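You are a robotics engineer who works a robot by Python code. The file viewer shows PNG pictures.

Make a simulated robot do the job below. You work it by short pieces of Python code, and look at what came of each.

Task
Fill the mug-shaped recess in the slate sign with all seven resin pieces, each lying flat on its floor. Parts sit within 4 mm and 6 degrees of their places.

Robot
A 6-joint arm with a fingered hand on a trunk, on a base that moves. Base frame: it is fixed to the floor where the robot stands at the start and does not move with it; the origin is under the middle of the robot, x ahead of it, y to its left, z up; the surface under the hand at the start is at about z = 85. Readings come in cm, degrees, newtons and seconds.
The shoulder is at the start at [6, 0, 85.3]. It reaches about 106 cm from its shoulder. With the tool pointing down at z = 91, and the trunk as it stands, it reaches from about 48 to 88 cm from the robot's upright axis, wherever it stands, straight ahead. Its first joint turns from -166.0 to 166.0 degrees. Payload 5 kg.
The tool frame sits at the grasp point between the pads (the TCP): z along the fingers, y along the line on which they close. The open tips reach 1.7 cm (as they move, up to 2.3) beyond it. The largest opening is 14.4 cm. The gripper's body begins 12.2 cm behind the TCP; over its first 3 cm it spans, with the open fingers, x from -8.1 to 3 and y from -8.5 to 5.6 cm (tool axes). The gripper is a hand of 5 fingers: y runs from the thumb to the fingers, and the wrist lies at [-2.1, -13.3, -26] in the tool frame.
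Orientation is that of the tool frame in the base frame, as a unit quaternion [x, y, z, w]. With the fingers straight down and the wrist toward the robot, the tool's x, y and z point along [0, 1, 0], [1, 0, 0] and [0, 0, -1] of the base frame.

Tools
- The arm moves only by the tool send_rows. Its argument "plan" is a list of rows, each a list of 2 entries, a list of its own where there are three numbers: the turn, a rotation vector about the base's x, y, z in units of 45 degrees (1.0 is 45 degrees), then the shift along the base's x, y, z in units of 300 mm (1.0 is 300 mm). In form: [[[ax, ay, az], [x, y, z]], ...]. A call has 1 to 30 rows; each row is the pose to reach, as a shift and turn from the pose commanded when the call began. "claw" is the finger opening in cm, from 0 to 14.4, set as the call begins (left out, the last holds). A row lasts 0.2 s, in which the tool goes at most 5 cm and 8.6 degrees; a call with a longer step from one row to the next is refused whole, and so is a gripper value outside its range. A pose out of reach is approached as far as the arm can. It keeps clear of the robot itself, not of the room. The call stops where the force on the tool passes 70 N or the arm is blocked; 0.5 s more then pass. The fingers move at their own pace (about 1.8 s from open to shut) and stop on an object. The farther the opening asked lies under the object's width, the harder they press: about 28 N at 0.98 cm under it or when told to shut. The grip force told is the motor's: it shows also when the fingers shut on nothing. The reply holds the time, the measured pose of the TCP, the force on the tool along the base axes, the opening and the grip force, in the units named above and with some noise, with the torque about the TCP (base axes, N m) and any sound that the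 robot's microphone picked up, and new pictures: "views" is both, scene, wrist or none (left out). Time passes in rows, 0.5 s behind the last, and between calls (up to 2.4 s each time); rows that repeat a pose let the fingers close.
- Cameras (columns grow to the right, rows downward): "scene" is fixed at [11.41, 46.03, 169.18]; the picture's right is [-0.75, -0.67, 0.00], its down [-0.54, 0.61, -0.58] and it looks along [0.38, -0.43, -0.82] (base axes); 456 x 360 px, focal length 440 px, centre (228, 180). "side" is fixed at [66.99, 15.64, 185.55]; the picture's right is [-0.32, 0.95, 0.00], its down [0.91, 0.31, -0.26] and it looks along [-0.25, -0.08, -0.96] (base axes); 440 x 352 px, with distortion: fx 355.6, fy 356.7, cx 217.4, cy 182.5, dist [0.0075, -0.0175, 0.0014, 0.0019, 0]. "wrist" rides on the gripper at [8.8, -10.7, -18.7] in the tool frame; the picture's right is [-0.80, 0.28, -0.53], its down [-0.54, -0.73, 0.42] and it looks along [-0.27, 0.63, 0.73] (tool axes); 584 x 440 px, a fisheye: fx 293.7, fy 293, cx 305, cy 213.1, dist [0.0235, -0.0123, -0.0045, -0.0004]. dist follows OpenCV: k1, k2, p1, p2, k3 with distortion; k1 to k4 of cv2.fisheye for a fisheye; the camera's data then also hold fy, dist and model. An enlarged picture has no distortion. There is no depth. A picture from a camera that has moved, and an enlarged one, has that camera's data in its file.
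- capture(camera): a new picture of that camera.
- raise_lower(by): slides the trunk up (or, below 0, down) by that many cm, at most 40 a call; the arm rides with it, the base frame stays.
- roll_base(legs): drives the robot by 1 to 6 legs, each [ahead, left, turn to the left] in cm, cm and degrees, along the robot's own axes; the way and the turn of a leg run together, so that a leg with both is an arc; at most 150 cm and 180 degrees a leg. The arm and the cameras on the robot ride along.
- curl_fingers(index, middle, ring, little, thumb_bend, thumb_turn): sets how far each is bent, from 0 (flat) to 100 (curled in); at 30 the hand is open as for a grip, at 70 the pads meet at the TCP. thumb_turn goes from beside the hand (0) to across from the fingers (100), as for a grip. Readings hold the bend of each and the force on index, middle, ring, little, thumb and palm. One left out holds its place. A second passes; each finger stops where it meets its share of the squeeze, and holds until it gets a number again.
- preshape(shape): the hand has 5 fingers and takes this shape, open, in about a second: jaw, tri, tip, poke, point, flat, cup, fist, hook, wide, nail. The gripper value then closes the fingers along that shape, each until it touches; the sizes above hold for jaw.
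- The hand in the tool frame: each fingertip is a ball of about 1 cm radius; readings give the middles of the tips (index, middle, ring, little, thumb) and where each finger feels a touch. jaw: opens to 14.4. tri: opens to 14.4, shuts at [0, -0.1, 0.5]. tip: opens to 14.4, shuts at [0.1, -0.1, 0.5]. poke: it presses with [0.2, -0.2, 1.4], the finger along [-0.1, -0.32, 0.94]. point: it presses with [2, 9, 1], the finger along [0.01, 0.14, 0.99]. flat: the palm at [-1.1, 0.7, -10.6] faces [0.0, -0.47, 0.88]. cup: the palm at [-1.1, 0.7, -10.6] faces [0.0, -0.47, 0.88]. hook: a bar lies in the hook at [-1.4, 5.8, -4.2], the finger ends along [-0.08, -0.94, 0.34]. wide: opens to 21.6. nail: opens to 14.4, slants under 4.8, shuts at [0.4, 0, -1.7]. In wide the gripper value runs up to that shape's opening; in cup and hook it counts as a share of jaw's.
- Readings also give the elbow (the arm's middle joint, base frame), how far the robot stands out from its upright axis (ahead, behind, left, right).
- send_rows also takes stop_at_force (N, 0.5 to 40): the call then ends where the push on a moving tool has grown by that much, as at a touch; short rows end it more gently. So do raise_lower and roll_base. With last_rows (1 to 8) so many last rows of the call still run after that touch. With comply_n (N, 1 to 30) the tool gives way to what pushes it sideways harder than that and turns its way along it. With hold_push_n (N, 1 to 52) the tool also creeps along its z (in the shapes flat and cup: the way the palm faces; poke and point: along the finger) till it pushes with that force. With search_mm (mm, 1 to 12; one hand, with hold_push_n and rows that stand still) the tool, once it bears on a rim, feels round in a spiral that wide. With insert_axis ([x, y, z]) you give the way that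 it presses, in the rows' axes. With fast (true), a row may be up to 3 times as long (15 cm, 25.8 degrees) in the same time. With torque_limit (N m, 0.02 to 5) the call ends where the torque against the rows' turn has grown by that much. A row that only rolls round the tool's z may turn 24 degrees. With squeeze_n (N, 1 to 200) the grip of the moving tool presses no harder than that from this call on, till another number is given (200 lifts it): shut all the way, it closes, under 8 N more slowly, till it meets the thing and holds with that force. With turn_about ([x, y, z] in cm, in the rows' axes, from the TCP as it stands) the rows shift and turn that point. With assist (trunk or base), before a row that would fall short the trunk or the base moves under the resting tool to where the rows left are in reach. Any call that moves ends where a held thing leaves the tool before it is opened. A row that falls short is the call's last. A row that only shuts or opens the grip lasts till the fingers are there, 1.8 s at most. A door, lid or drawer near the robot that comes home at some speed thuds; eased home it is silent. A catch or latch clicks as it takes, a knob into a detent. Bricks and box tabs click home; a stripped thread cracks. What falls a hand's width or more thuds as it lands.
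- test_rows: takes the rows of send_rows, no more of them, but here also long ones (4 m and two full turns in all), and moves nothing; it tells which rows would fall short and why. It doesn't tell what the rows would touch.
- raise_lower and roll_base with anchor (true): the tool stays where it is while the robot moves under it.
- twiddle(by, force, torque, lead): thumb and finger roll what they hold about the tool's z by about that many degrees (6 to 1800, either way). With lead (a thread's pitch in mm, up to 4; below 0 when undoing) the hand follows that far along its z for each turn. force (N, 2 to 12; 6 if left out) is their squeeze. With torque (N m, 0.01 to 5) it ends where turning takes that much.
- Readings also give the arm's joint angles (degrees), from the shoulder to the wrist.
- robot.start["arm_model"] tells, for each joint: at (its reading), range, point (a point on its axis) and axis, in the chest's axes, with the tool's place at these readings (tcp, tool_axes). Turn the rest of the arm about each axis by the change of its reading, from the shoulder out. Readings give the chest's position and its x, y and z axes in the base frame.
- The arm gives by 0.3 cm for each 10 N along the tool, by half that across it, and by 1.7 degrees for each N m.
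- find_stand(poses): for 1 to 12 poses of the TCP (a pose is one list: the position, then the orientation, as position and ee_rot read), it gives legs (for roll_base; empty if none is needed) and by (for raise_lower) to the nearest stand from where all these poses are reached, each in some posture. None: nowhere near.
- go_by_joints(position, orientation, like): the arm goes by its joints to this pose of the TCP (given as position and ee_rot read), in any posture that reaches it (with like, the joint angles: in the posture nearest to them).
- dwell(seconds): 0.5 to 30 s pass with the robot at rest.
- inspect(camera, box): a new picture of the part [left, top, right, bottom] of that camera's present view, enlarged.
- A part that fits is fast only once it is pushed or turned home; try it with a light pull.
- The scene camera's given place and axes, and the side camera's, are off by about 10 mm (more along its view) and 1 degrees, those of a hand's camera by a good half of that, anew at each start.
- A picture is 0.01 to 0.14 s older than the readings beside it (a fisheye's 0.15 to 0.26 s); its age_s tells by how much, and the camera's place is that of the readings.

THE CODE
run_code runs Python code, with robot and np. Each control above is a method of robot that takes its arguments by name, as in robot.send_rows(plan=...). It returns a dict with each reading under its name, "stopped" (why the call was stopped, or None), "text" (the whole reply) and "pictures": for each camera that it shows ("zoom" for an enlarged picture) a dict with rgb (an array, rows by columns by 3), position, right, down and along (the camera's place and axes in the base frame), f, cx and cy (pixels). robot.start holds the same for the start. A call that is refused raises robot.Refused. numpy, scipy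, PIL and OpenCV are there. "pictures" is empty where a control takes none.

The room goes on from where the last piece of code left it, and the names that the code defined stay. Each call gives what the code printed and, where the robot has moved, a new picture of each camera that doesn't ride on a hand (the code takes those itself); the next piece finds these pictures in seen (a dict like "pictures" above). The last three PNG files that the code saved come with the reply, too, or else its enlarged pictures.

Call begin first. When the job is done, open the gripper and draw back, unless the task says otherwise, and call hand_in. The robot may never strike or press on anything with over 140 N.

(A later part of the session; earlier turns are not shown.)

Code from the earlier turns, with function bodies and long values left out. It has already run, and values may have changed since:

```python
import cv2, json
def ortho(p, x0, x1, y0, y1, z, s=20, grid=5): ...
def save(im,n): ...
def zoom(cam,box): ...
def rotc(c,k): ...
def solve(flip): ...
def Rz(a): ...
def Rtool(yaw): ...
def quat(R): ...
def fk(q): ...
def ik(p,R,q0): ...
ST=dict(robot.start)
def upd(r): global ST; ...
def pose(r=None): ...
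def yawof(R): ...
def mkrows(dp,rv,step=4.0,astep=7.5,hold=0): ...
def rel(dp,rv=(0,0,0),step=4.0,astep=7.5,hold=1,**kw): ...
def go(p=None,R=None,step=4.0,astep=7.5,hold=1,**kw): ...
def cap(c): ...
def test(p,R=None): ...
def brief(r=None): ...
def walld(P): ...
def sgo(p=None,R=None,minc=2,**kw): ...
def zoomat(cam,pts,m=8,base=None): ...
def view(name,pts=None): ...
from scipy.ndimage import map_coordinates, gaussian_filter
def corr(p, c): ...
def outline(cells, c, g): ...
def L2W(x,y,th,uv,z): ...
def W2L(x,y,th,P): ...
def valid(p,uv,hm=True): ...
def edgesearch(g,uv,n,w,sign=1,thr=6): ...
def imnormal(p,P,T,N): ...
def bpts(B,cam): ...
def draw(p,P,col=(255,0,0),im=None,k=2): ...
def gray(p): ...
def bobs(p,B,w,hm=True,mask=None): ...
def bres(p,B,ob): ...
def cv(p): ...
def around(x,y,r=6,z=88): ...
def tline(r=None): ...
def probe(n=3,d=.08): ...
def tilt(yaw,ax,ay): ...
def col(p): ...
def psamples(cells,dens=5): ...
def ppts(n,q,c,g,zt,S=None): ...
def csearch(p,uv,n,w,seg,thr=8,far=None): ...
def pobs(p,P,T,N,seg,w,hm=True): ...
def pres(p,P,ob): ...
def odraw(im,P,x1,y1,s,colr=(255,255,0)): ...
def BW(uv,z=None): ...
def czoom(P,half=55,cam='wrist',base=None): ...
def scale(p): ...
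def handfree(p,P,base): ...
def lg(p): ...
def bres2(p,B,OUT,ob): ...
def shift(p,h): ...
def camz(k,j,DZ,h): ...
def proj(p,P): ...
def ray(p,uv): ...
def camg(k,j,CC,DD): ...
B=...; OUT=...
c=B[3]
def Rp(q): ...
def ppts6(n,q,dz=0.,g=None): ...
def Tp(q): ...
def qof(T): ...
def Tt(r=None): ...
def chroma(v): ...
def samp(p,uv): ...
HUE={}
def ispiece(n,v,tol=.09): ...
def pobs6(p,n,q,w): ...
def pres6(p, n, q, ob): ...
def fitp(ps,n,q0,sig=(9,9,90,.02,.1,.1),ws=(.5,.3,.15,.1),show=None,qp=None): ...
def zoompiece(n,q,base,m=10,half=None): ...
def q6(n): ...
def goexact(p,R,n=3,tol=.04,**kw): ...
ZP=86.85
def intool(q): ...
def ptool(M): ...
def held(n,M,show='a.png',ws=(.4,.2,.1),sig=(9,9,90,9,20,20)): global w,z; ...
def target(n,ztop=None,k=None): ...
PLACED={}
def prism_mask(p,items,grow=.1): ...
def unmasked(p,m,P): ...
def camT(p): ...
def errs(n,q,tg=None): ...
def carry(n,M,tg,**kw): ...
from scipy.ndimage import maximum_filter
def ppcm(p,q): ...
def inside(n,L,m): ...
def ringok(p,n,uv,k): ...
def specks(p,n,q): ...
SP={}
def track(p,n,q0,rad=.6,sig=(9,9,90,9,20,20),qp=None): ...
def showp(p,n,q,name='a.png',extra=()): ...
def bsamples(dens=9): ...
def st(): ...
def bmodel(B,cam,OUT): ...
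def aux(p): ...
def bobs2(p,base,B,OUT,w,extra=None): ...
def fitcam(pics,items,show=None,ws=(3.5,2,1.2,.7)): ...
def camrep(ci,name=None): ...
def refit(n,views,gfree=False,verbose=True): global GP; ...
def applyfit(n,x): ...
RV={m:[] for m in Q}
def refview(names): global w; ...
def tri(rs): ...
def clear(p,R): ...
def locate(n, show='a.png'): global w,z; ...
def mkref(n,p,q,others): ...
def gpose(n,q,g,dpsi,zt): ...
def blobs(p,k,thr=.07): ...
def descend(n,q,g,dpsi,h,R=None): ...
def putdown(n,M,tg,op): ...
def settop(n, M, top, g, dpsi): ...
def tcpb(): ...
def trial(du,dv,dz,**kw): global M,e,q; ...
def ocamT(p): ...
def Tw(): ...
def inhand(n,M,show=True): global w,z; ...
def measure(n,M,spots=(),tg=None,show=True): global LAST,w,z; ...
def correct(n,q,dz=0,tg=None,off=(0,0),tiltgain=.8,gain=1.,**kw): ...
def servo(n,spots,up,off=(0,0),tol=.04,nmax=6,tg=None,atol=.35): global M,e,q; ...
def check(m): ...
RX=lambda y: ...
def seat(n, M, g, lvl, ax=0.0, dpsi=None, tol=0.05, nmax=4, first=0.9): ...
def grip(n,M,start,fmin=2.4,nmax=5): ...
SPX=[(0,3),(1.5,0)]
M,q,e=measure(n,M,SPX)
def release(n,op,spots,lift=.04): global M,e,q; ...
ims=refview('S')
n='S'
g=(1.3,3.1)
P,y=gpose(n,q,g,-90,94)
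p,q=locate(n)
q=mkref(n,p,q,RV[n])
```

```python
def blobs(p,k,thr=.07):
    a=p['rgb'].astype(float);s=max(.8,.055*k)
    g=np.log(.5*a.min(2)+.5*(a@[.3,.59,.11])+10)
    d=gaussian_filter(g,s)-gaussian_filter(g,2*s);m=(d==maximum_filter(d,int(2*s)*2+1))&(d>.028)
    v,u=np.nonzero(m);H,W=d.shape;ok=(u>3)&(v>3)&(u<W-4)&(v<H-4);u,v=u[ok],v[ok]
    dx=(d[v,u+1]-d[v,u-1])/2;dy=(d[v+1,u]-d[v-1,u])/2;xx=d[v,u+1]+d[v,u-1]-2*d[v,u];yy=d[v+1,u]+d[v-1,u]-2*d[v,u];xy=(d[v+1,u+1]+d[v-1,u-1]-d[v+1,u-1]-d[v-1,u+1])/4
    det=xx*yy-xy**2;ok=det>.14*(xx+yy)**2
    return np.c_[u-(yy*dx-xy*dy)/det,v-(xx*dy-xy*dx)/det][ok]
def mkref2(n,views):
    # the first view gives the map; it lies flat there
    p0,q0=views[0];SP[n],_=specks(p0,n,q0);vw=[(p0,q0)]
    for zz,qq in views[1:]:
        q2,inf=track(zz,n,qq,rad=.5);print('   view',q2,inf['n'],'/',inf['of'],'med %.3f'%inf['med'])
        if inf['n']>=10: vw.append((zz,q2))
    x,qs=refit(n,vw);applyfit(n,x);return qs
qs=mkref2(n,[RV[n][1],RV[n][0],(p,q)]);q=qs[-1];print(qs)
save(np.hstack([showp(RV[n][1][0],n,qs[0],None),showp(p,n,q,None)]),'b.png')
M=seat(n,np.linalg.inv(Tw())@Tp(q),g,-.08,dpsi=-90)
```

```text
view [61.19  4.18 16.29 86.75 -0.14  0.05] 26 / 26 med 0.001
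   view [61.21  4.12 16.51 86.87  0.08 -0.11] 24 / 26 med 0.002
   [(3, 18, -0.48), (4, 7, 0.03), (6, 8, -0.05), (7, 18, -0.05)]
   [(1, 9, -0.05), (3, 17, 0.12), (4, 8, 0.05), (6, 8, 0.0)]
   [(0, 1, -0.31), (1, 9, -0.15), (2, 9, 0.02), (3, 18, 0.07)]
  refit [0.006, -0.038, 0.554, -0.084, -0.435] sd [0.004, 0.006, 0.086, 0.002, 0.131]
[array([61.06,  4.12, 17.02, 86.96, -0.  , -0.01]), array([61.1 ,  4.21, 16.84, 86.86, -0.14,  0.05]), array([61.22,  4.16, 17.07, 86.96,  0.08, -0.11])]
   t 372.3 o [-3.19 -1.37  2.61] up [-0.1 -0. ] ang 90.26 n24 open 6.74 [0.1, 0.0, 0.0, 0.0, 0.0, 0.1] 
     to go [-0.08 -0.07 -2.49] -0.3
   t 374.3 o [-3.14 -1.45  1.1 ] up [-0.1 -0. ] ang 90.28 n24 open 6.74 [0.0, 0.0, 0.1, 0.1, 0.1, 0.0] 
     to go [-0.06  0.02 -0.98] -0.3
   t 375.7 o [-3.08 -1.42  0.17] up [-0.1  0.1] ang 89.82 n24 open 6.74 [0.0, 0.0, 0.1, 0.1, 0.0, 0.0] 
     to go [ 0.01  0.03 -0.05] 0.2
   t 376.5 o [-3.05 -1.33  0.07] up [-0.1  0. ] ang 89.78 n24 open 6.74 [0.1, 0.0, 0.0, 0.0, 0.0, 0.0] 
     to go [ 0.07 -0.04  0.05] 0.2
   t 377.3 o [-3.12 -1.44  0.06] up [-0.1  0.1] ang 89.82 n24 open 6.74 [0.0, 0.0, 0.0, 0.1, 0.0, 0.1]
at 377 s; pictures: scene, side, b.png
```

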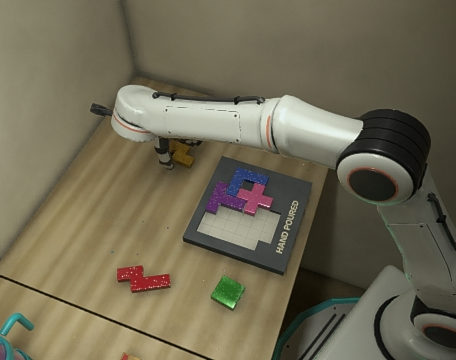

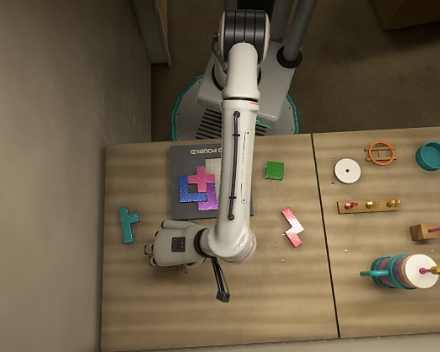

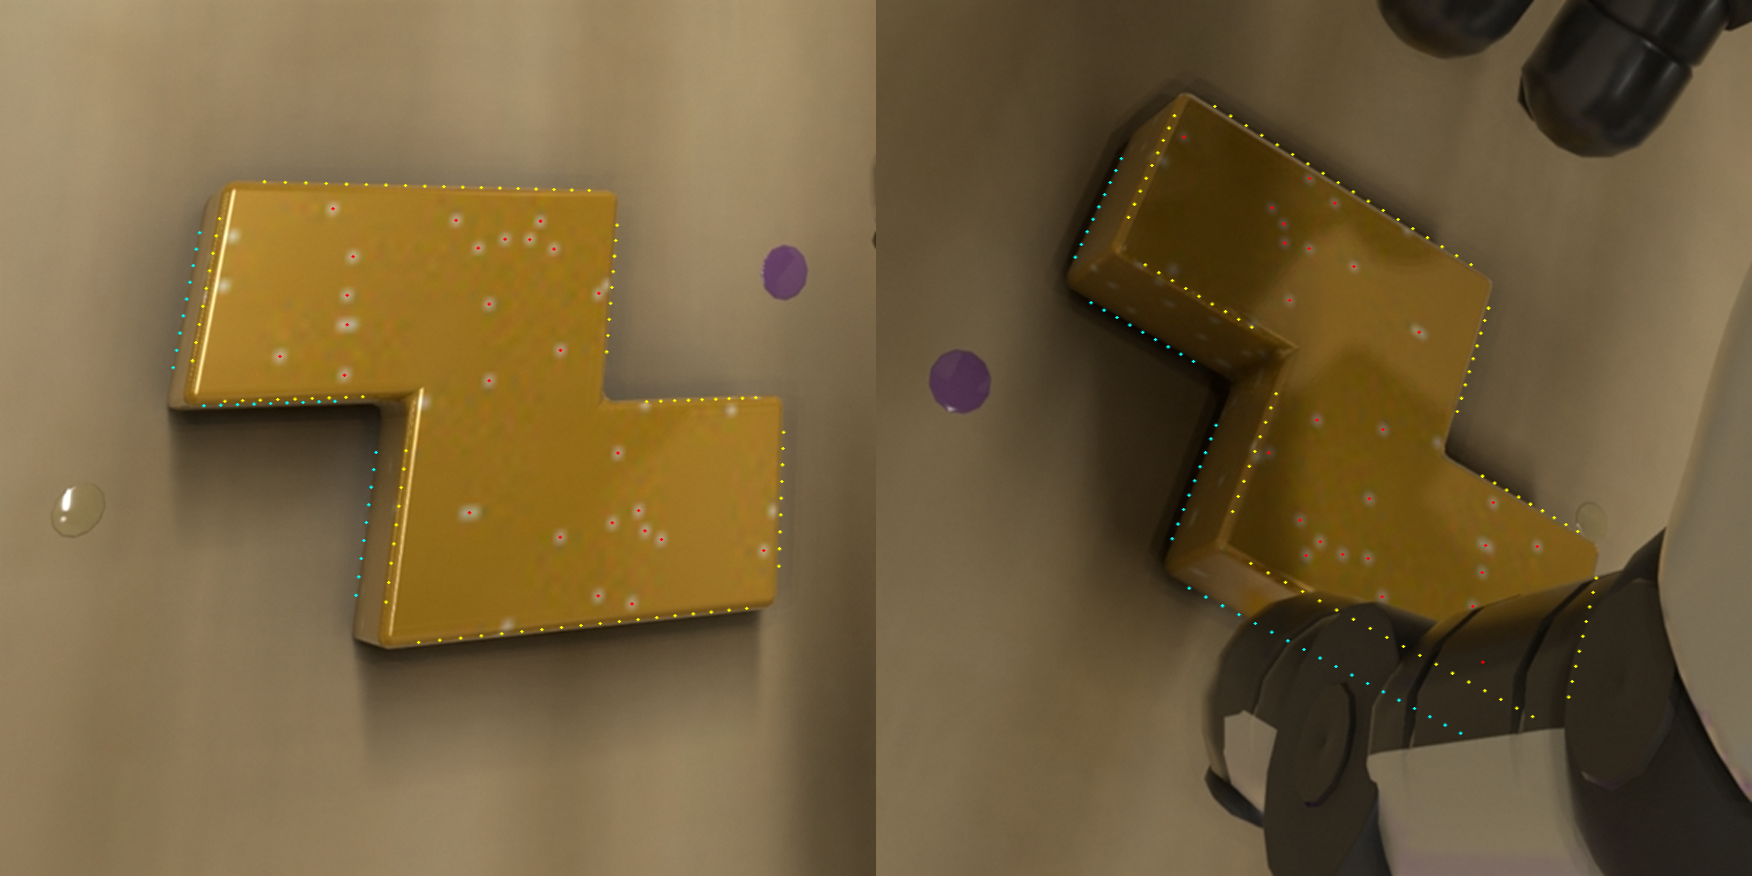

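```python
M=grip(n,M,4.55,fmin=2.4);z0=M[2,3]
rel([0,0,.6],step=.2,hold=2);M=inhand(n,M,False)
upd(robot.dwell(seconds=2));M=inhand(n,M,False);assert M[2,3]<z0+.15
rel([0,0,4],step=.8,hold=0)
carry(n,M,target(n,91.6),step=1.5,astep=4);carry(n,M,target(n,90.4),step=.6,hold=3);st();print(ST['joint angles'])
SPS=[(0,2),(-1.3,5.5)]
M,q,e=measure(n,M,SPS,show=False)
print(servo(n,SPS,1.78,off=(-.01,.02)));showp(LAST['pz'],n,q);camrep(LAST['ci'])
```

```text
claw 4.55 4.86 [3.8, 3.7, 0.0, 0.1, 7.0, 0.0] 7.3
['mean force: [0.23, -0.19, 0.38]', 'touch: [[1.2, 2.7, 0.65], [-1.18, 2.58, 0.62], -, -, [-0.01, -2.45, 0.65]]'] [[1.2, 3.45, 0.58], [-1.18, 3.54, 0.49], [-3.61, -0.77, -9.22], [-5.21, -0.8, -9.96], [0.02, -3.35, 0.4]]
   t 379.4 o [-3.08 -1.22  0.13] up [-0.  -0.1] ang 90.83 n18 open 4.86 [3.8, 3.7, 0.0, 0.1, 7.0, 0.0] 
   t 380.9 o [-3.06 -1.3   0.19] up [ 0.1 -0.4] ang 91.30 n19 open 4.87 [1.7, 1.7, 0.0, 0.0, 3.3, 0.1] 
   t 382.9 o [-3.06 -1.26  0.23] up [-0.1 -0.7] ang 91.22 n19 open 4.66 [3.4, 3.2, 0.0, 0.0, 6.1, 0.0] 
    [44.91, 12.4, 90.46] open 4.68 [2.1, 1.6, 0.0, 0.0, 3.4, 0.0] ['mean force: [0.04, -0.02, -0.33]'] 
[-8.9, -14.1, 0.0, 129.1, 7.7, 35.1, -35.1]
S: du -0.011 dv -0.094 dth 0.04 up 1.95 tilt [-0.2 -0.7] | o [-3.03 -1.33  0.25] up [ 0.3 -1. ] ang 91.34 n19 | cam n222 med0.23 off [-0.02 -0.18 -0.13 -0.02] | [2.1, 1.6, 0.0, 0.0, 3.4, 0.0]
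S: du -0.073 dv 0.127 dth -0.39 up 1.80 tilt [1.9 0. ] | o [-3.02 -1.34  0.38] up [-1.6 -1.7] ang 91.79 n18 | cam n235 med0.25 off [ 0.    0.03 -0.06  0.06] | [2.0, 1.6, 0.0, 0.1, 3.2, 0.1]
S: du -0.198 dv -0.544 dth -1.43 up 1.79 tilt [-0.2  2.2] | o [-2.9  -1.97  0.32] up [-0.8  1.1] ang 92.96 n4 | cam n222 med0.23 off [ 0.04  0.12 -0.07  0.19] | [0.0, 0.1, 0.0, 0.0, 0.0, 0.0]
stopped in row 2: the held thing left the tool; the commanded pose is now the measured one
False
   1.0 [(0, 1, 0.12, 0.12), (1, 43, 0.31, 0.31), (2, 2, -0.02, 0.06), (4, 36, 0.2, 0.2)]
   4.3 [(1, 4, 0.33, 0.33), (4, 6, -0.02, 0.03), (5, 18, 0.0, 0.04)]
   3.5 [(1, 24, -0.1, 0.12), (5, 75, -0.02, 0.04)]
   4.5 [(1, 4, 0.66, 0.66), (4, 8, -0.0, 0.03), (5, 1, 0.51, 0.51)]
at 394 s; pictures: scene, side, a.png
```

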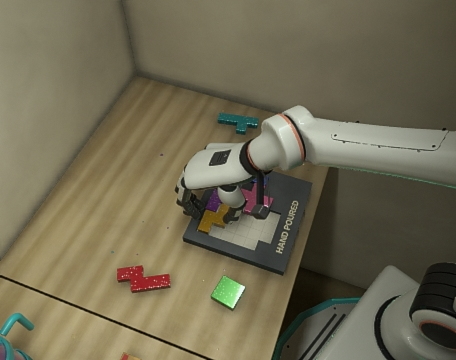

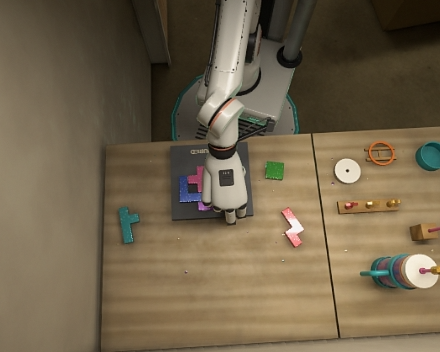

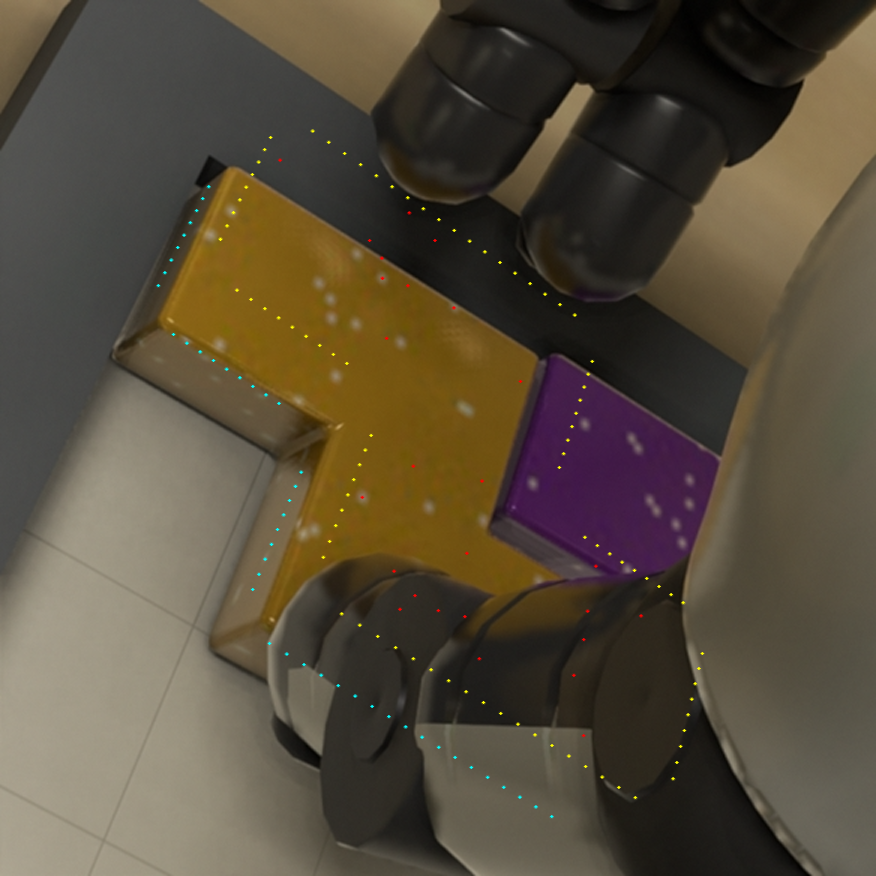

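```python
rel([0,0,0],claw=6.4,hold=2);w=cap('wrist')
q0=target(n);M,q,e=measure(n,np.linalg.inv(Tw())@Tp(q0),SPS);PLACED[n]=q
```

```text
S: du 0.092 dv -0.234 dth 0.92 up 0.01 tilt [-0.  -0.1] | o [-3.19 -1.59  2.07] up [ 0.3 -0.8] ang 90.47 n23 | cam n206 med0.28 off [ 0.09  0.1  -0.07  0.03] | [0.1, 0.0, 0.1, 0.0, 0.1, 0.0]
at 396 s; pictures: scene, side, a.png
```

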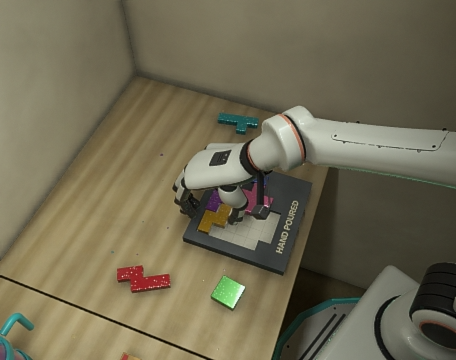

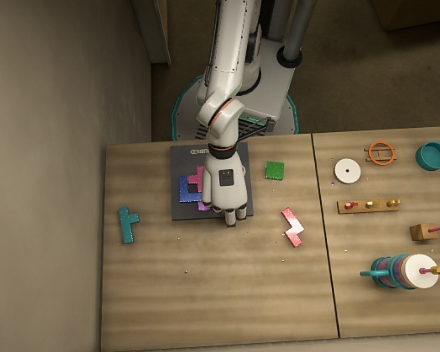

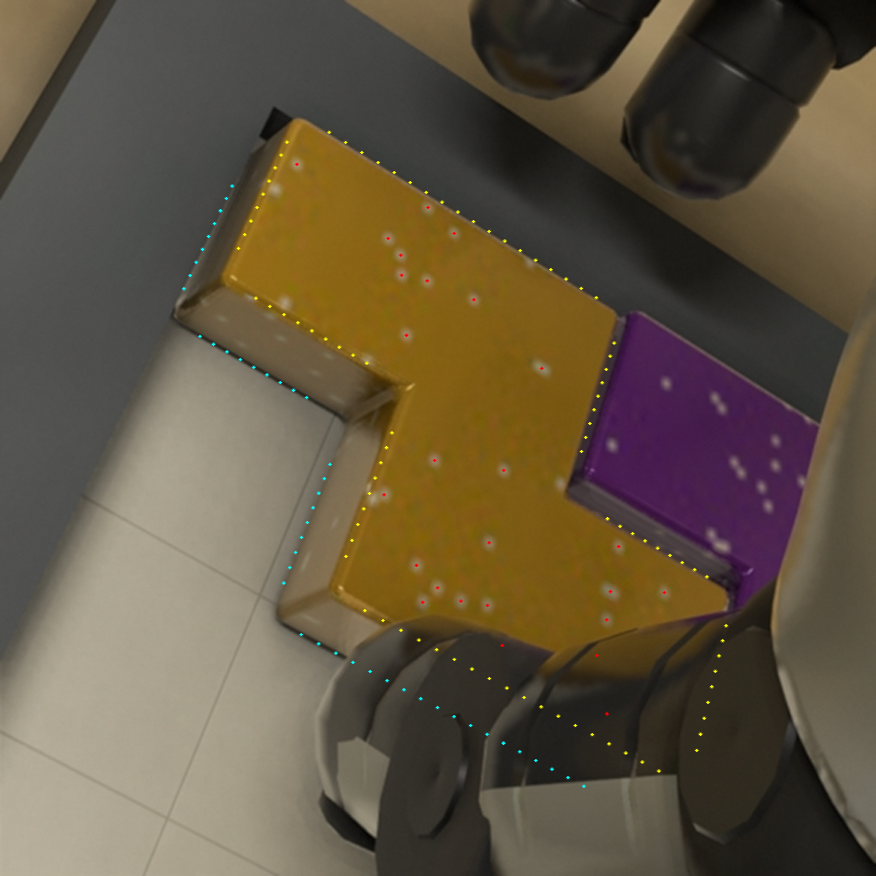

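```python
rel([0,0,0],claw=9.8,hold=4);print(ST['fingertips'])
M,q,e=measure(n,M,SPS,show=False)
def tipb(i): return (LAST['T']@np.r_[np.array(ST['fingertips'][i])-[0,0,.35],1])[:3]
def tipuv(i):
    P=tipb(i);return np.r_[W2L(B[0],B[1],B[2],P)[0],P[2]-(B[5]-B[6])]
print('thumb',tipuv(4),'index',tipuv(0))
d=np.array([1.05*c,3.5*c-.15-1.15-.5,3.4])-tipuv(4);print(d)
rel(L2W(0,0,B[2],d[:2],0)[0],step=.5,hold=2);qw=qof(np.linalg.inv(LAST['X'])@Tp(q));w=cap('wrist')
M,q,e=measure(n,np.linalg.inv(Tw())@Tp(qw),SPS);print('thumb',tipuv(4),'index',tipuv(0),'middle',tipuv(1),OUT)
```

```text
[[1.27, 5.82, 0.58], [-1.34, 5.92, 0.59], [-3.52, -0.98, -7.86], [-5.23, -1.21, -8.81], [0.05, -6.11, 0.36]]
S: du 0.088 dv -0.242 dth 0.92 up 0.03 tilt [-0. -0.] | o [-3.19 -1.6   2.05] up [ 0.3 -0.8] ang 90.47 n26 | cam n195 med0.22 off [ 0.09  0.1  -0.07  0.02] | [0.0, 0.1, 0.0, 0.1, 0.0, 0.0]
thumb [2.2  5.65 3.74] index [ 0.69 17.55  3.36]
[ 0.54  1.66 -0.34]
S: du 0.094 dv -0.236 dth 0.92 up 0.01 tilt [-0. -0.] | o [-2.6  -3.26  2.08] up [ 0.3 -0.9] ang 90.48 n23 | cam n240 med0.18 off [-0.   -0.02 -0.13  0.04] | [0.0, 0.0, 0.1, 0.0, 0.0, 0.1]
thumb [2.75 7.34 3.74] index [ 1.23 19.23  3.34] middle [ 3.84 19.4   3.31] [-3.71 19.33 -5.71 16.32]
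at 399 s; pictures: scene, side, a.png
```

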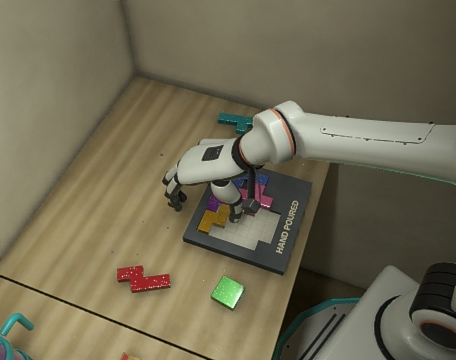

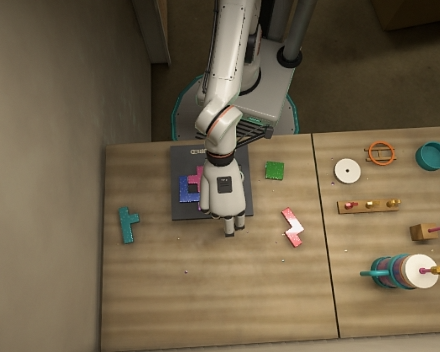

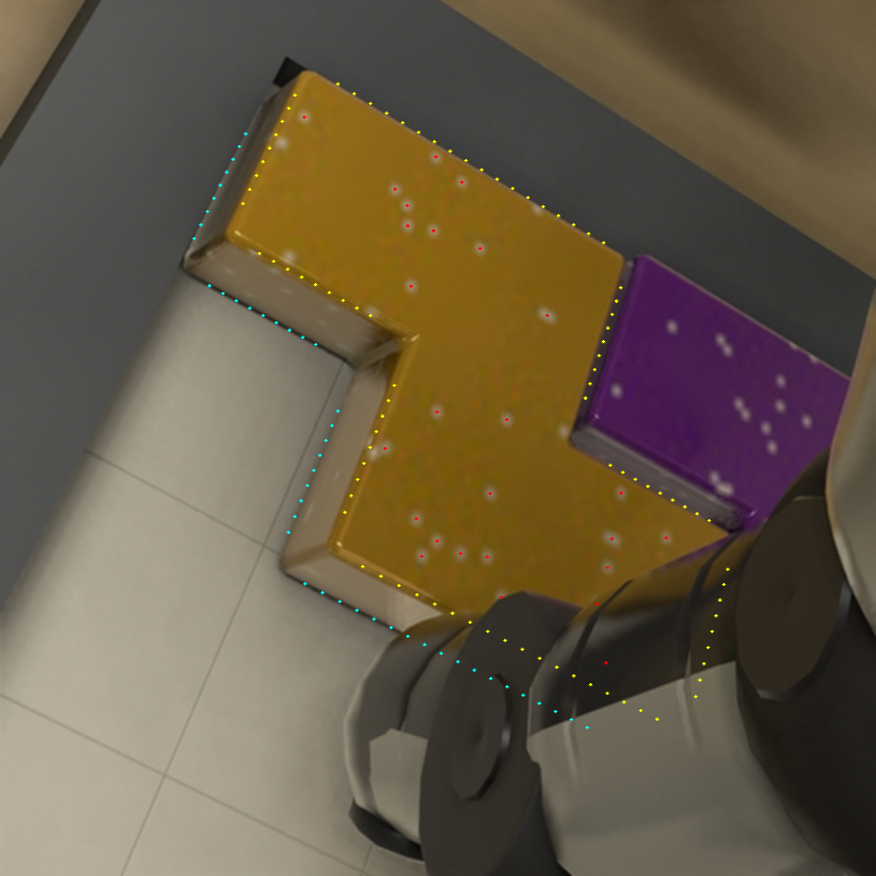

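```python
def remeasure(n,spots,show=True):
    global w,M,q,e
    qw=qof(np.linalg.inv(LAST['X'])@Tp(q));w=cap('wrist');M,q,e=measure(n,np.linalg.inv(Tw())@Tp(qw),spots,show=show)
rel([0,0,-2.05],step=.3,hold=1,stop_at_force=2.5);st();remeasure(n,SPS,False);print(tipuv(4))
for i in range(3):
    rel(L2W(0,0,B[2],[0,.5 if i==0 else .22],0)[0],step=.05,hold=1,stop_at_force=2.5);st();stp=ST['stopped'];remeasure(n,SPS);print(tipuv(4))
    if e[1]>.04 or stp: break
```

```text
[46.85, 12.59, 88.4] open 9.74 [0.1, 0.0, 0.0, 0.0, 0.0, 0.1] [] 
S: du 0.091 dv -0.237 dth 0.98 up 0.02 tilt [0.1 0. ] | o [-2.59 -3.34 -0.  ] up [ 0.2 -0.9] ang 90.41 n24 | cam n188 med0.19 off [-0.    0.   -0.18  0.04] | [0.1, 0.0, 0.0, 0.0, 0.0, 0.1]
[2.75 7.39 1.66]
    [47.35, 12.77, 88.36] open 9.75 [0.1, 0.0, 0.1, 0.1, 0.2, 0.0] [] 
S: du 0.089 dv -0.248 dth 0.90 up 0.03 tilt [-0.   0.1] | o [-2.54 -3.72  0.1 ] up [ 0.2 -0.8] ang 90.48 n21 | cam n192 med0.17 off [-0.05 -0.07  0.01 -0.01] | [0.1, 0.0, 0.1, 0.1, 0.2, 0.0]
[2.79 7.76 1.78]
    [47.55, 12.88, 88.34] open 9.75 [0.1, 0.0, 0.0, 0.0, 0.1, 0.1] [] 
S: du 0.096 dv -0.010 dth 1.35 up 0.03 tilt [-0.1  0.1] | o [-2.57 -3.75  0.09] up [ 0.3 -0.8] ang 90.04 n20 | cam n210 med0.18 off [-0.05 -0.04 -0.06  0.06] | [0.1, 0.0, 0.0, 0.0, 0.1, 0.1]
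[2.77 8.04 1.76]
    [47.75, 12.86, 88.22] open 9.8 [0.0, 0.0, 0.0, 0.1, 1.2, 0.0] [] 
S: du 0.101 dv 0.032 dth 1.14 up 0.01 tilt [-0.1 -0.1] | o [-2.57 -3.9   0.02] up [ 0.4 -0.8] ang 90.24 n20 | cam n207 med0.22 off [-0.05 -0.06 -0.09  0.03] | [0.0, 0.0, 0.0, 0.1, 1.2, 0.0]
[2.77 8.22 1.66]
at 406 s; pictures: scene, side, a.png
```

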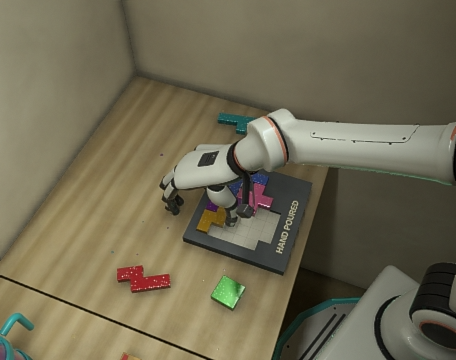

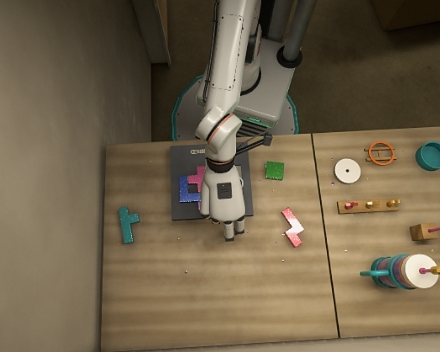

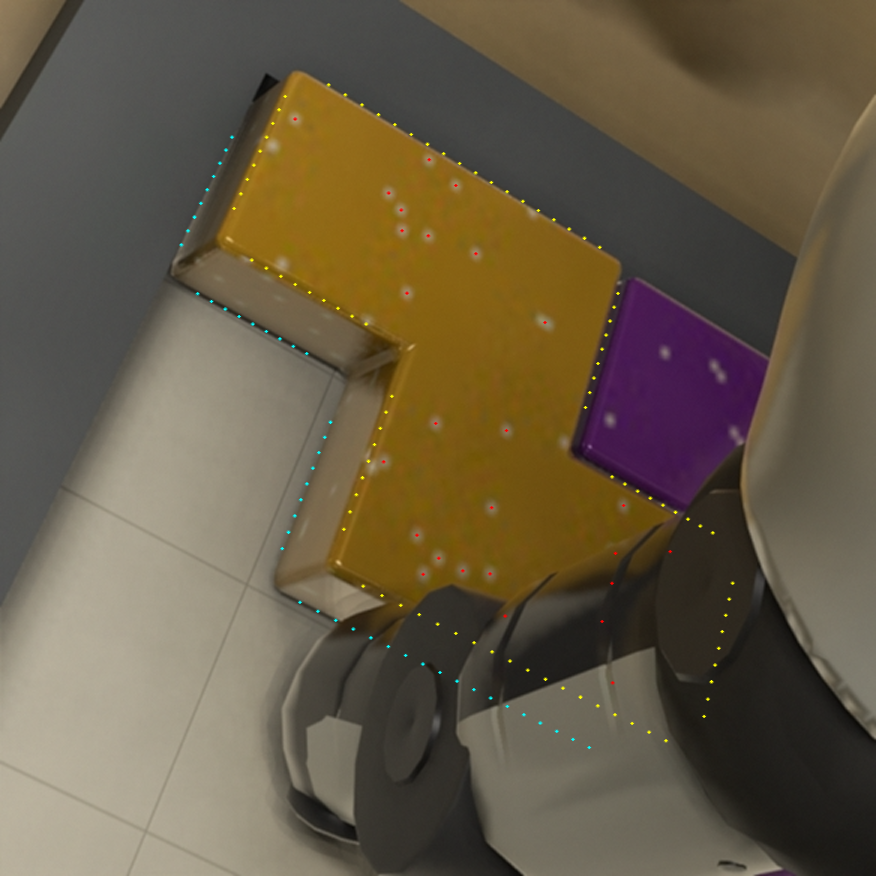

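```python
rel(L2W(0,0,B[2],[0,-.6],0)[0],step=.2,hold=0);rel(L2W(0,0,B[2],[-.95,0],0)[0],step=.3,hold=1);remeasure(n,SPS,False);print(tipuv(4))
for i in range(3):
    rel(L2W(0,0,B[2],[0,.55 if i==0 else .15],0)[0],step=.05,hold=1,stop_at_force=2.5);st();stp=ST['stopped'];ff=ST['finger forces'][4];remeasure(n,SPS);print(tipuv(4))
    if abs(e[2])<.4 or stp or ff>2: break
```

```text
S: du 0.072 dv 0.034 dth 0.42 up 0.03 tilt [-0.2 -0. ] | o [-3.33 -3.37  0.01] up [ 0.5 -0.8] ang 90.97 n20 | cam n178 med0.17 off [ 0.09 -0.15  0.07  0.12] | [0.1, 0.1, 0.0, 0.0, 0.0, 0.0]
[2.01 7.77 1.66]
    [47.14, 13.78, 88.38] open 9.76 [0.0, 0.1, 0.0, 0.0, 0.6, 0.0] [] 
S: du 0.053 dv 0.049 dth -0.04 up 0.03 tilt [-0.  0.] | o [-3.5  -3.91  0.05] up [ 0.3 -0.9] ang 91.40 n16 | cam n208 med0.19 off [-0.14 -0.02 -0.02  0.02] | [0.0, 0.1, 0.0, 0.0, 0.6, 0.0]
[1.77 8.11 1.68]
at 411 s; pictures: scene, side, a.png
```

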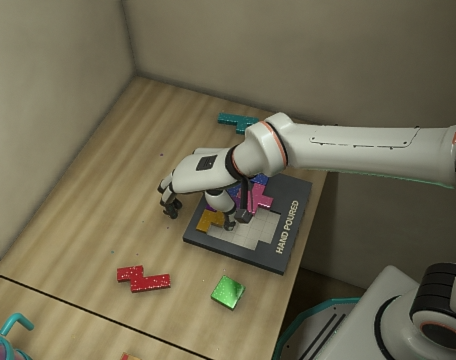

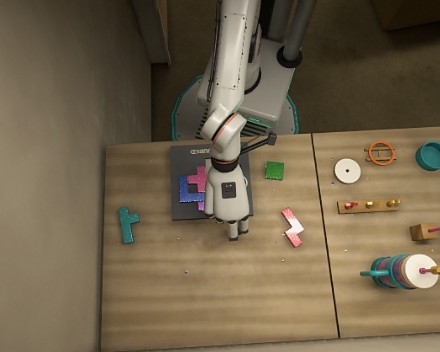

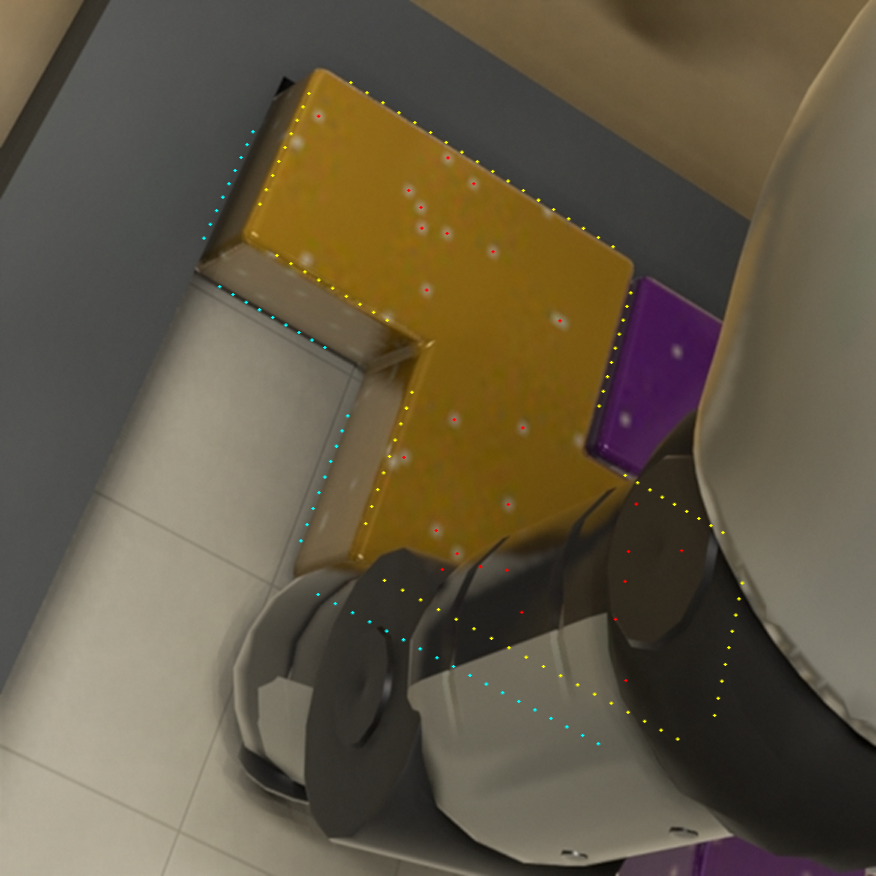

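```python
rel(L2W(0,0,B[2],[0,-.5],0)[0],step=.2,hold=0);rel([0,0,2],step=.5,hold=0);rel([0,0,5],step=1.5);remeasure(n,SPS,False);PLACED['S']=q
sgo([41,23,93],90,claw=6.8,step=3,hold=3);ims=refview('O')
sgo([52,30,93],80,step=3,hold=3);ims+=refview('N')
sgo([50,20,94],10,step=3,hold=3);ims+=refview('N')
sgo([43,22,94],-65,step=3,hold=3);ims+=refview('N')
sgo([33,14,94],-65,step=3,hold=3);ims+=refview('O')
ims=[cv2.resize(i,(560,560)) for i in ims]
while len(ims)<6: ims.append(ims[0]*0)
save(np.vstack([np.hstack(ims[:3]),np.hstack(ims[3:6])]),'a.png')
```

```text
S: du 0.055 dv 0.051 dth -0.08 up 0.03 tilt [-0.1  0.1] | o [-3.47 -3.41  7.02] up [ 0.3 -0.6] ang 91.43 n20 | cam n262 med0.17 off [ 0.14  0.12 -0.03 -0.09] | [0.1, 0.1, 0.1, 0.0, 0.0, 0.0]
O [30.84 22.62 12.11 86.85 -0.01  0.  ] 48 60
N [43.31 28.7  50.76 86.86  0.01 -0.02] 90 46
N [43.29 28.43 51.21 86.85 -0.01  0.  ] 102 47
N [43.37 28.46 50.39 86.85 -0.01  0.01] 63 35
O [30.85 22.88 11.47 86.85  0.    0.  ] 49 55
at 427 s; pictures: scene, side, a.png
```

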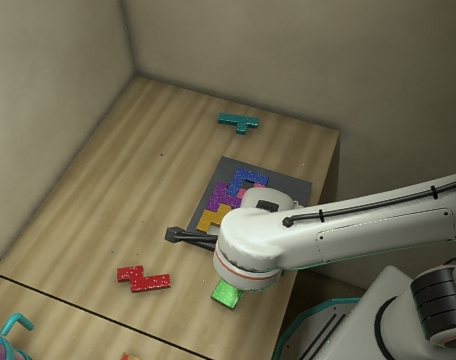

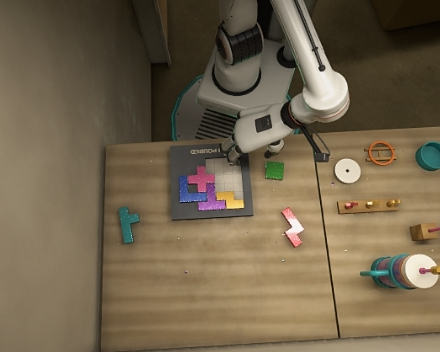

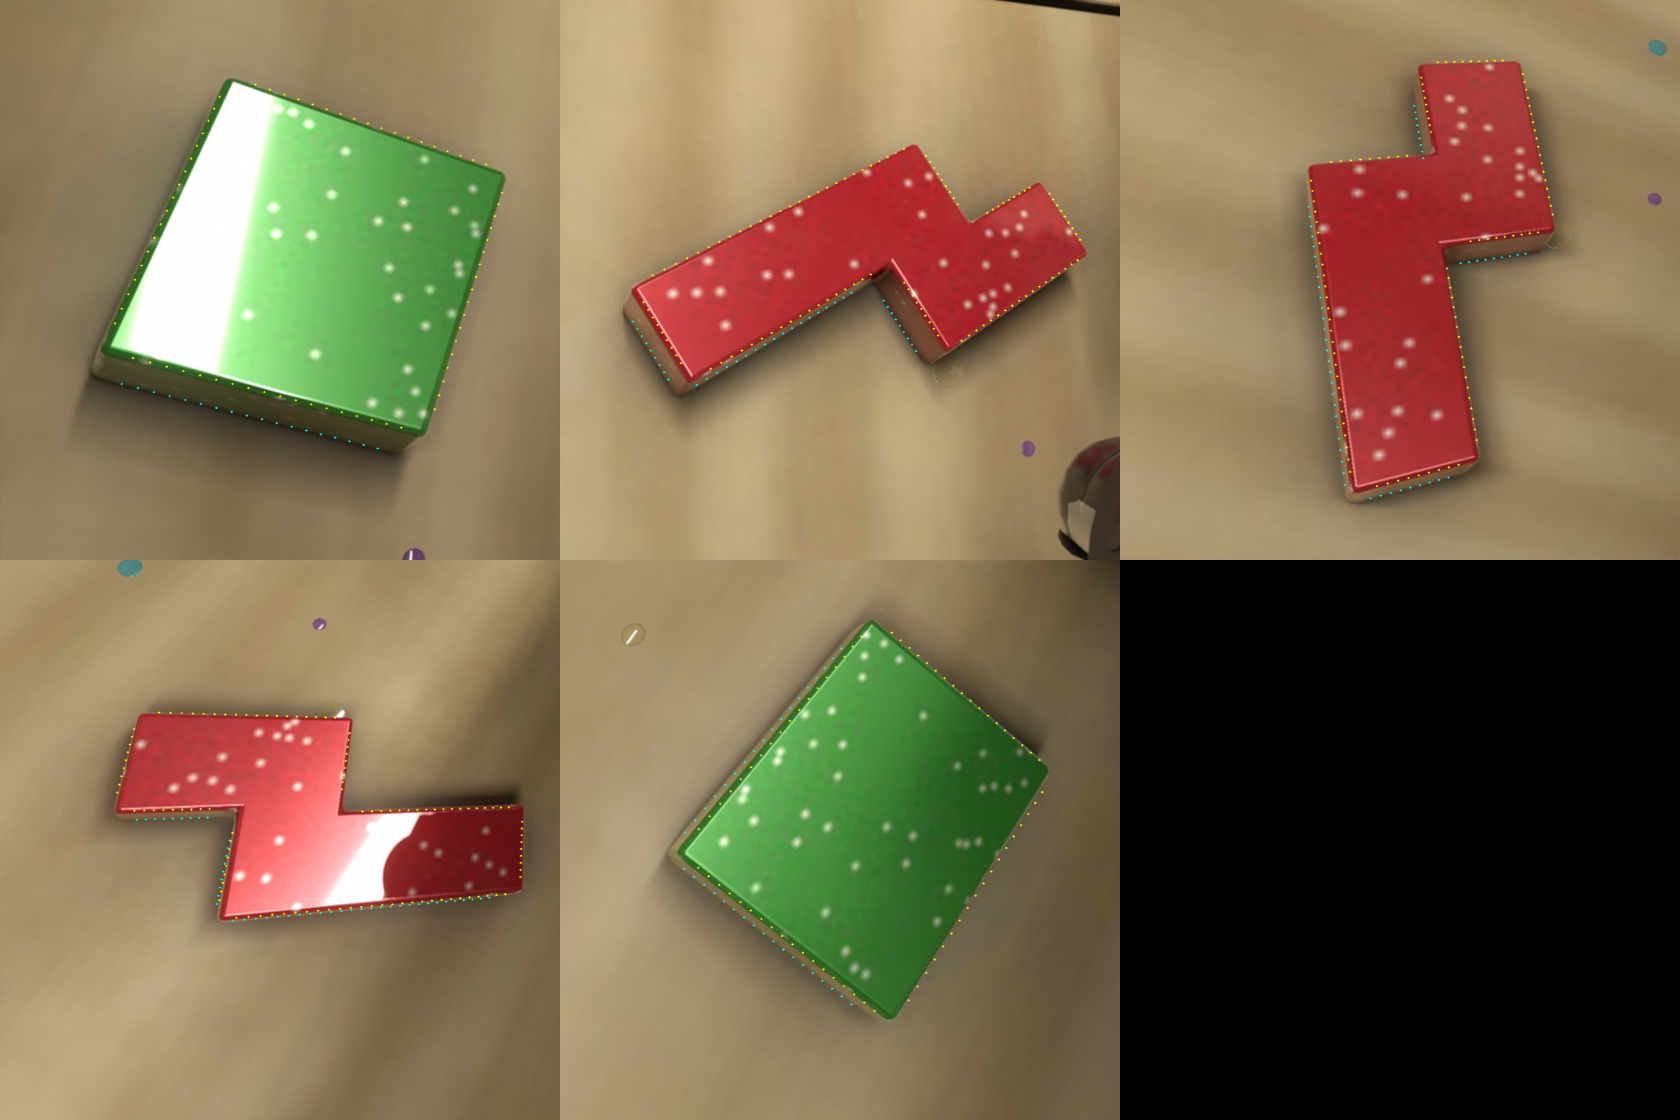

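```python
zz,qq=RV['O'][1];HUE['O']=np.median(chroma(samp(zz,proj(zz,L2W(*qq[:3],np.array([[0,0],[1,0],[0,1],[1,1],[.5,.5]])*c,ZP)))),0);print(HUE['O'])
HUE['O']=.7*HUE['O']+.3*np.array([.29,.45,.26])
qsN=mkref2('N',[RV['N'][1],RV['N'][0],RV['N'][2]]);print(qsN,len(SP['N']))
n='O';g=(1.3,1.3);q=q6(n);P,y=gpose(n,q,g,-90,93)
sgo(P,y,hold=0);P[2]=89.6;sgo(P,y,step=1.5,hold=3);brief();print(ST['joint angles'])
p,q=locate(n)
qq=fitp([zz],n,qq,(9,9,90,.2,.1,.1),ws=(.2,.1))[0]
qs=mkref2(n,[(zz,qq),RV['O'][0],(p,q)]);q=qs[-1];print(qs,len(SP[n]))
save(np.hstack([showp(RV[n][0][0],n,qs[1],None),showp(p,n,q,None)]),'a.png')
```

```text
[0.26 0.52 0.22]
   view [43.29 28.63 50.94 86.94  0.13 -0.31] 27 / 28 med 0.001
   view [43.35 28.37 50.95 86.92  0.01  0.03] 24 / 28 med 0.001
   [(1, 18, 0.01), (3, 16, 0.06), (4, 8, -0.02), (6, 8, -0.01)]
   [(4, 8, 0.1), (5, 9, 0.03), (6, 8, 0.02), (7, 25, -0.01)]
   [(0, 1, 0.52), (1, 9, -0.25), (3, 15, 0.0), (4, 8, -0.66)]
  refit [-0.001, -0.01, -0.028, -0.073, 0.07] sd [0.004, 0.011, 0.048, 0.003, 0.172]
[array([43.29, 28.42, 51.18, 86.83, -0.01,  0.  ]), array([43.29, 28.63, 50.91, 86.92,  0.13, -0.31]), array([43.35, 28.36, 50.92, 86.9 ,  0.01,  0.03])] 28
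t 429.1 p [32.38 21.74 89.46] yaw -77.7 z [-0.006, 0.015, -1.0] F [0.5, -0.4, 0.0] open 6.8 gf 0.1 ff [0.1, 0.0, 0.1, 0.0, 0.0, 0.0] stop None ['mean force: [-0.32, 0.58, -0.49]', "joints allow a turn about the tool's z of: [110.0, -100.0]"]
[-50.8, 1.9, 0.0, 114.4, -61.7, 107.3, 101.2]
O edges [30.77 22.44 12.14 86.85  0.   -0.  ] 32 med 0.005
Traceback (most recent call last):
  File "code75", line 7, in <module>
    p,q=locate(n)
        ~~~~~~^^^
  File "code48", line 17, in locate
    assert inf['n']>=40
           ^^^^^^^^^^^^
AssertionError
at 429 s; pictures: scene, side, 887_zoom.png
```

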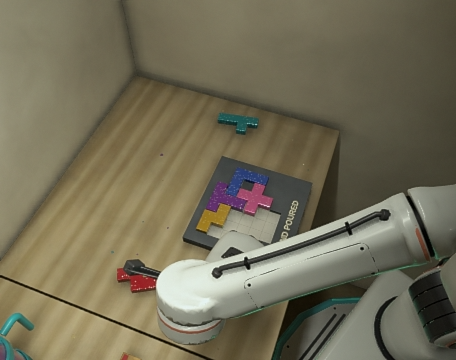

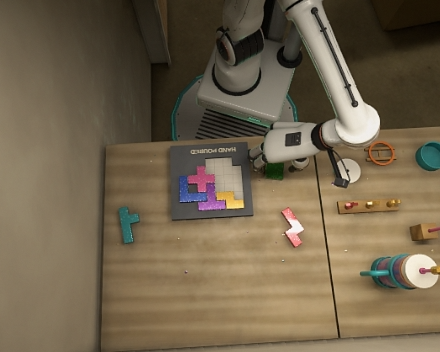

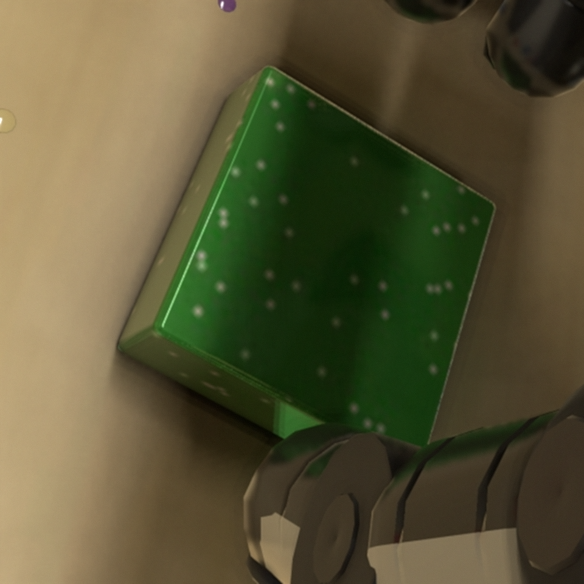

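```python
def ispiece(n,v,tol=.09):
    a=chroma(v)-1/3;b=HUE[n]-1/3;na=np.linalg.norm(a,axis=-1);nb=np.linalg.norm(b)
    return ((a@b)/(na*nb+1e-9)>np.cos(np.radians(22)))&(na>.4*nb)&(v.sum(-1)>30)
sgo(P,y,hold=3);brief()
p,q=locate(n)
qq=fitp([zz],n,qq,(9,9,90,.2,.1,.1),ws=(.2,.1))[0]
qs=mkref2(n,[(zz,qq),RV['O'][0],(p,q)]);q=qs[-1];print(qs,len(SP[n]))
save(np.hstack([showp(RV[n][0][0],n,qs[1],None),showp(p,n,q,None)]),'a.png')
M=seat(n,np.linalg.inv(Tw())@Tp(q),g,-.24,dpsi=-90)
```

```text
t 430.0 p [32.38 21.54 89.65] yaw -77.7 z [0.003, -0.006, -1.0] F [1.3, 0.1, -0.2] open 6.8 gf 0.1 ff [0.0, 0.0, 0.0, 0.0, 0.1, 0.0] stop None ['mean force: [0.16, 0.22, -0.2]', "joints allow a turn about the tool's z of: [110.0, -100.0]"]
O edges [30.85 22.67 12.38 86.81  0.   -0.01] 63 med 0.012
   view [30.84 22.56 12.12 87.09  0.35  0.51] 27 / 38 med 0.001
   view [30.93 22.8  12.16 87.03  0.09 -0.04] 36 / 38 med 0.001
   [(0, 18, -0.14), (1, 18, -0.03)]
   [(2, 18, -0.02), (3, 16, 0.09)]
   [(0, 17, 0.07), (1, 17, 0.22)]
  refit [0.039, 0.014, -0.108, -0.085, 1.063] sd [0.006, 0.005, 0.121, 0.001, 0.118]
[array([30.89, 22.85, 12.2 , 86.78,  0.  , -0.01]), array([30.85, 22.64, 12.02, 86.83,  0.35,  0.51]), array([30.87, 22.65, 12.05, 86.81,  0.09, -0.04])] 38
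   t 430.0 o [-1.34 -1.37  2.85] up [-0.   0.4] ang 90.16 n35 open 6.8 [0.0, 0.0, 0.0, 0.0, 0.1, 0.0] 
     to go [-0.03 -0.06 -2.89] -0.2
   t 432.2 o [-1.35 -1.49  0.81] up [-0.1  0.5] ang 90.20 n36 open 6.8 [0.0, 0.1, 0.0, 0.0, 0.0, 0.0] 
     to go [-0.07  0.07 -0.86] -0.2
   t 433.6 o [-1.27 -1.34 -0.04] up [-0.1  0.5] ang 89.69 n37 open 6.8 [0.0, 0.0, 0.1, 0.0, 0.1, 0.0] 
     to go [ 0.05 -0.04 -0.01] 0.3
at 434 s; pictures: scene, side, a.png
```

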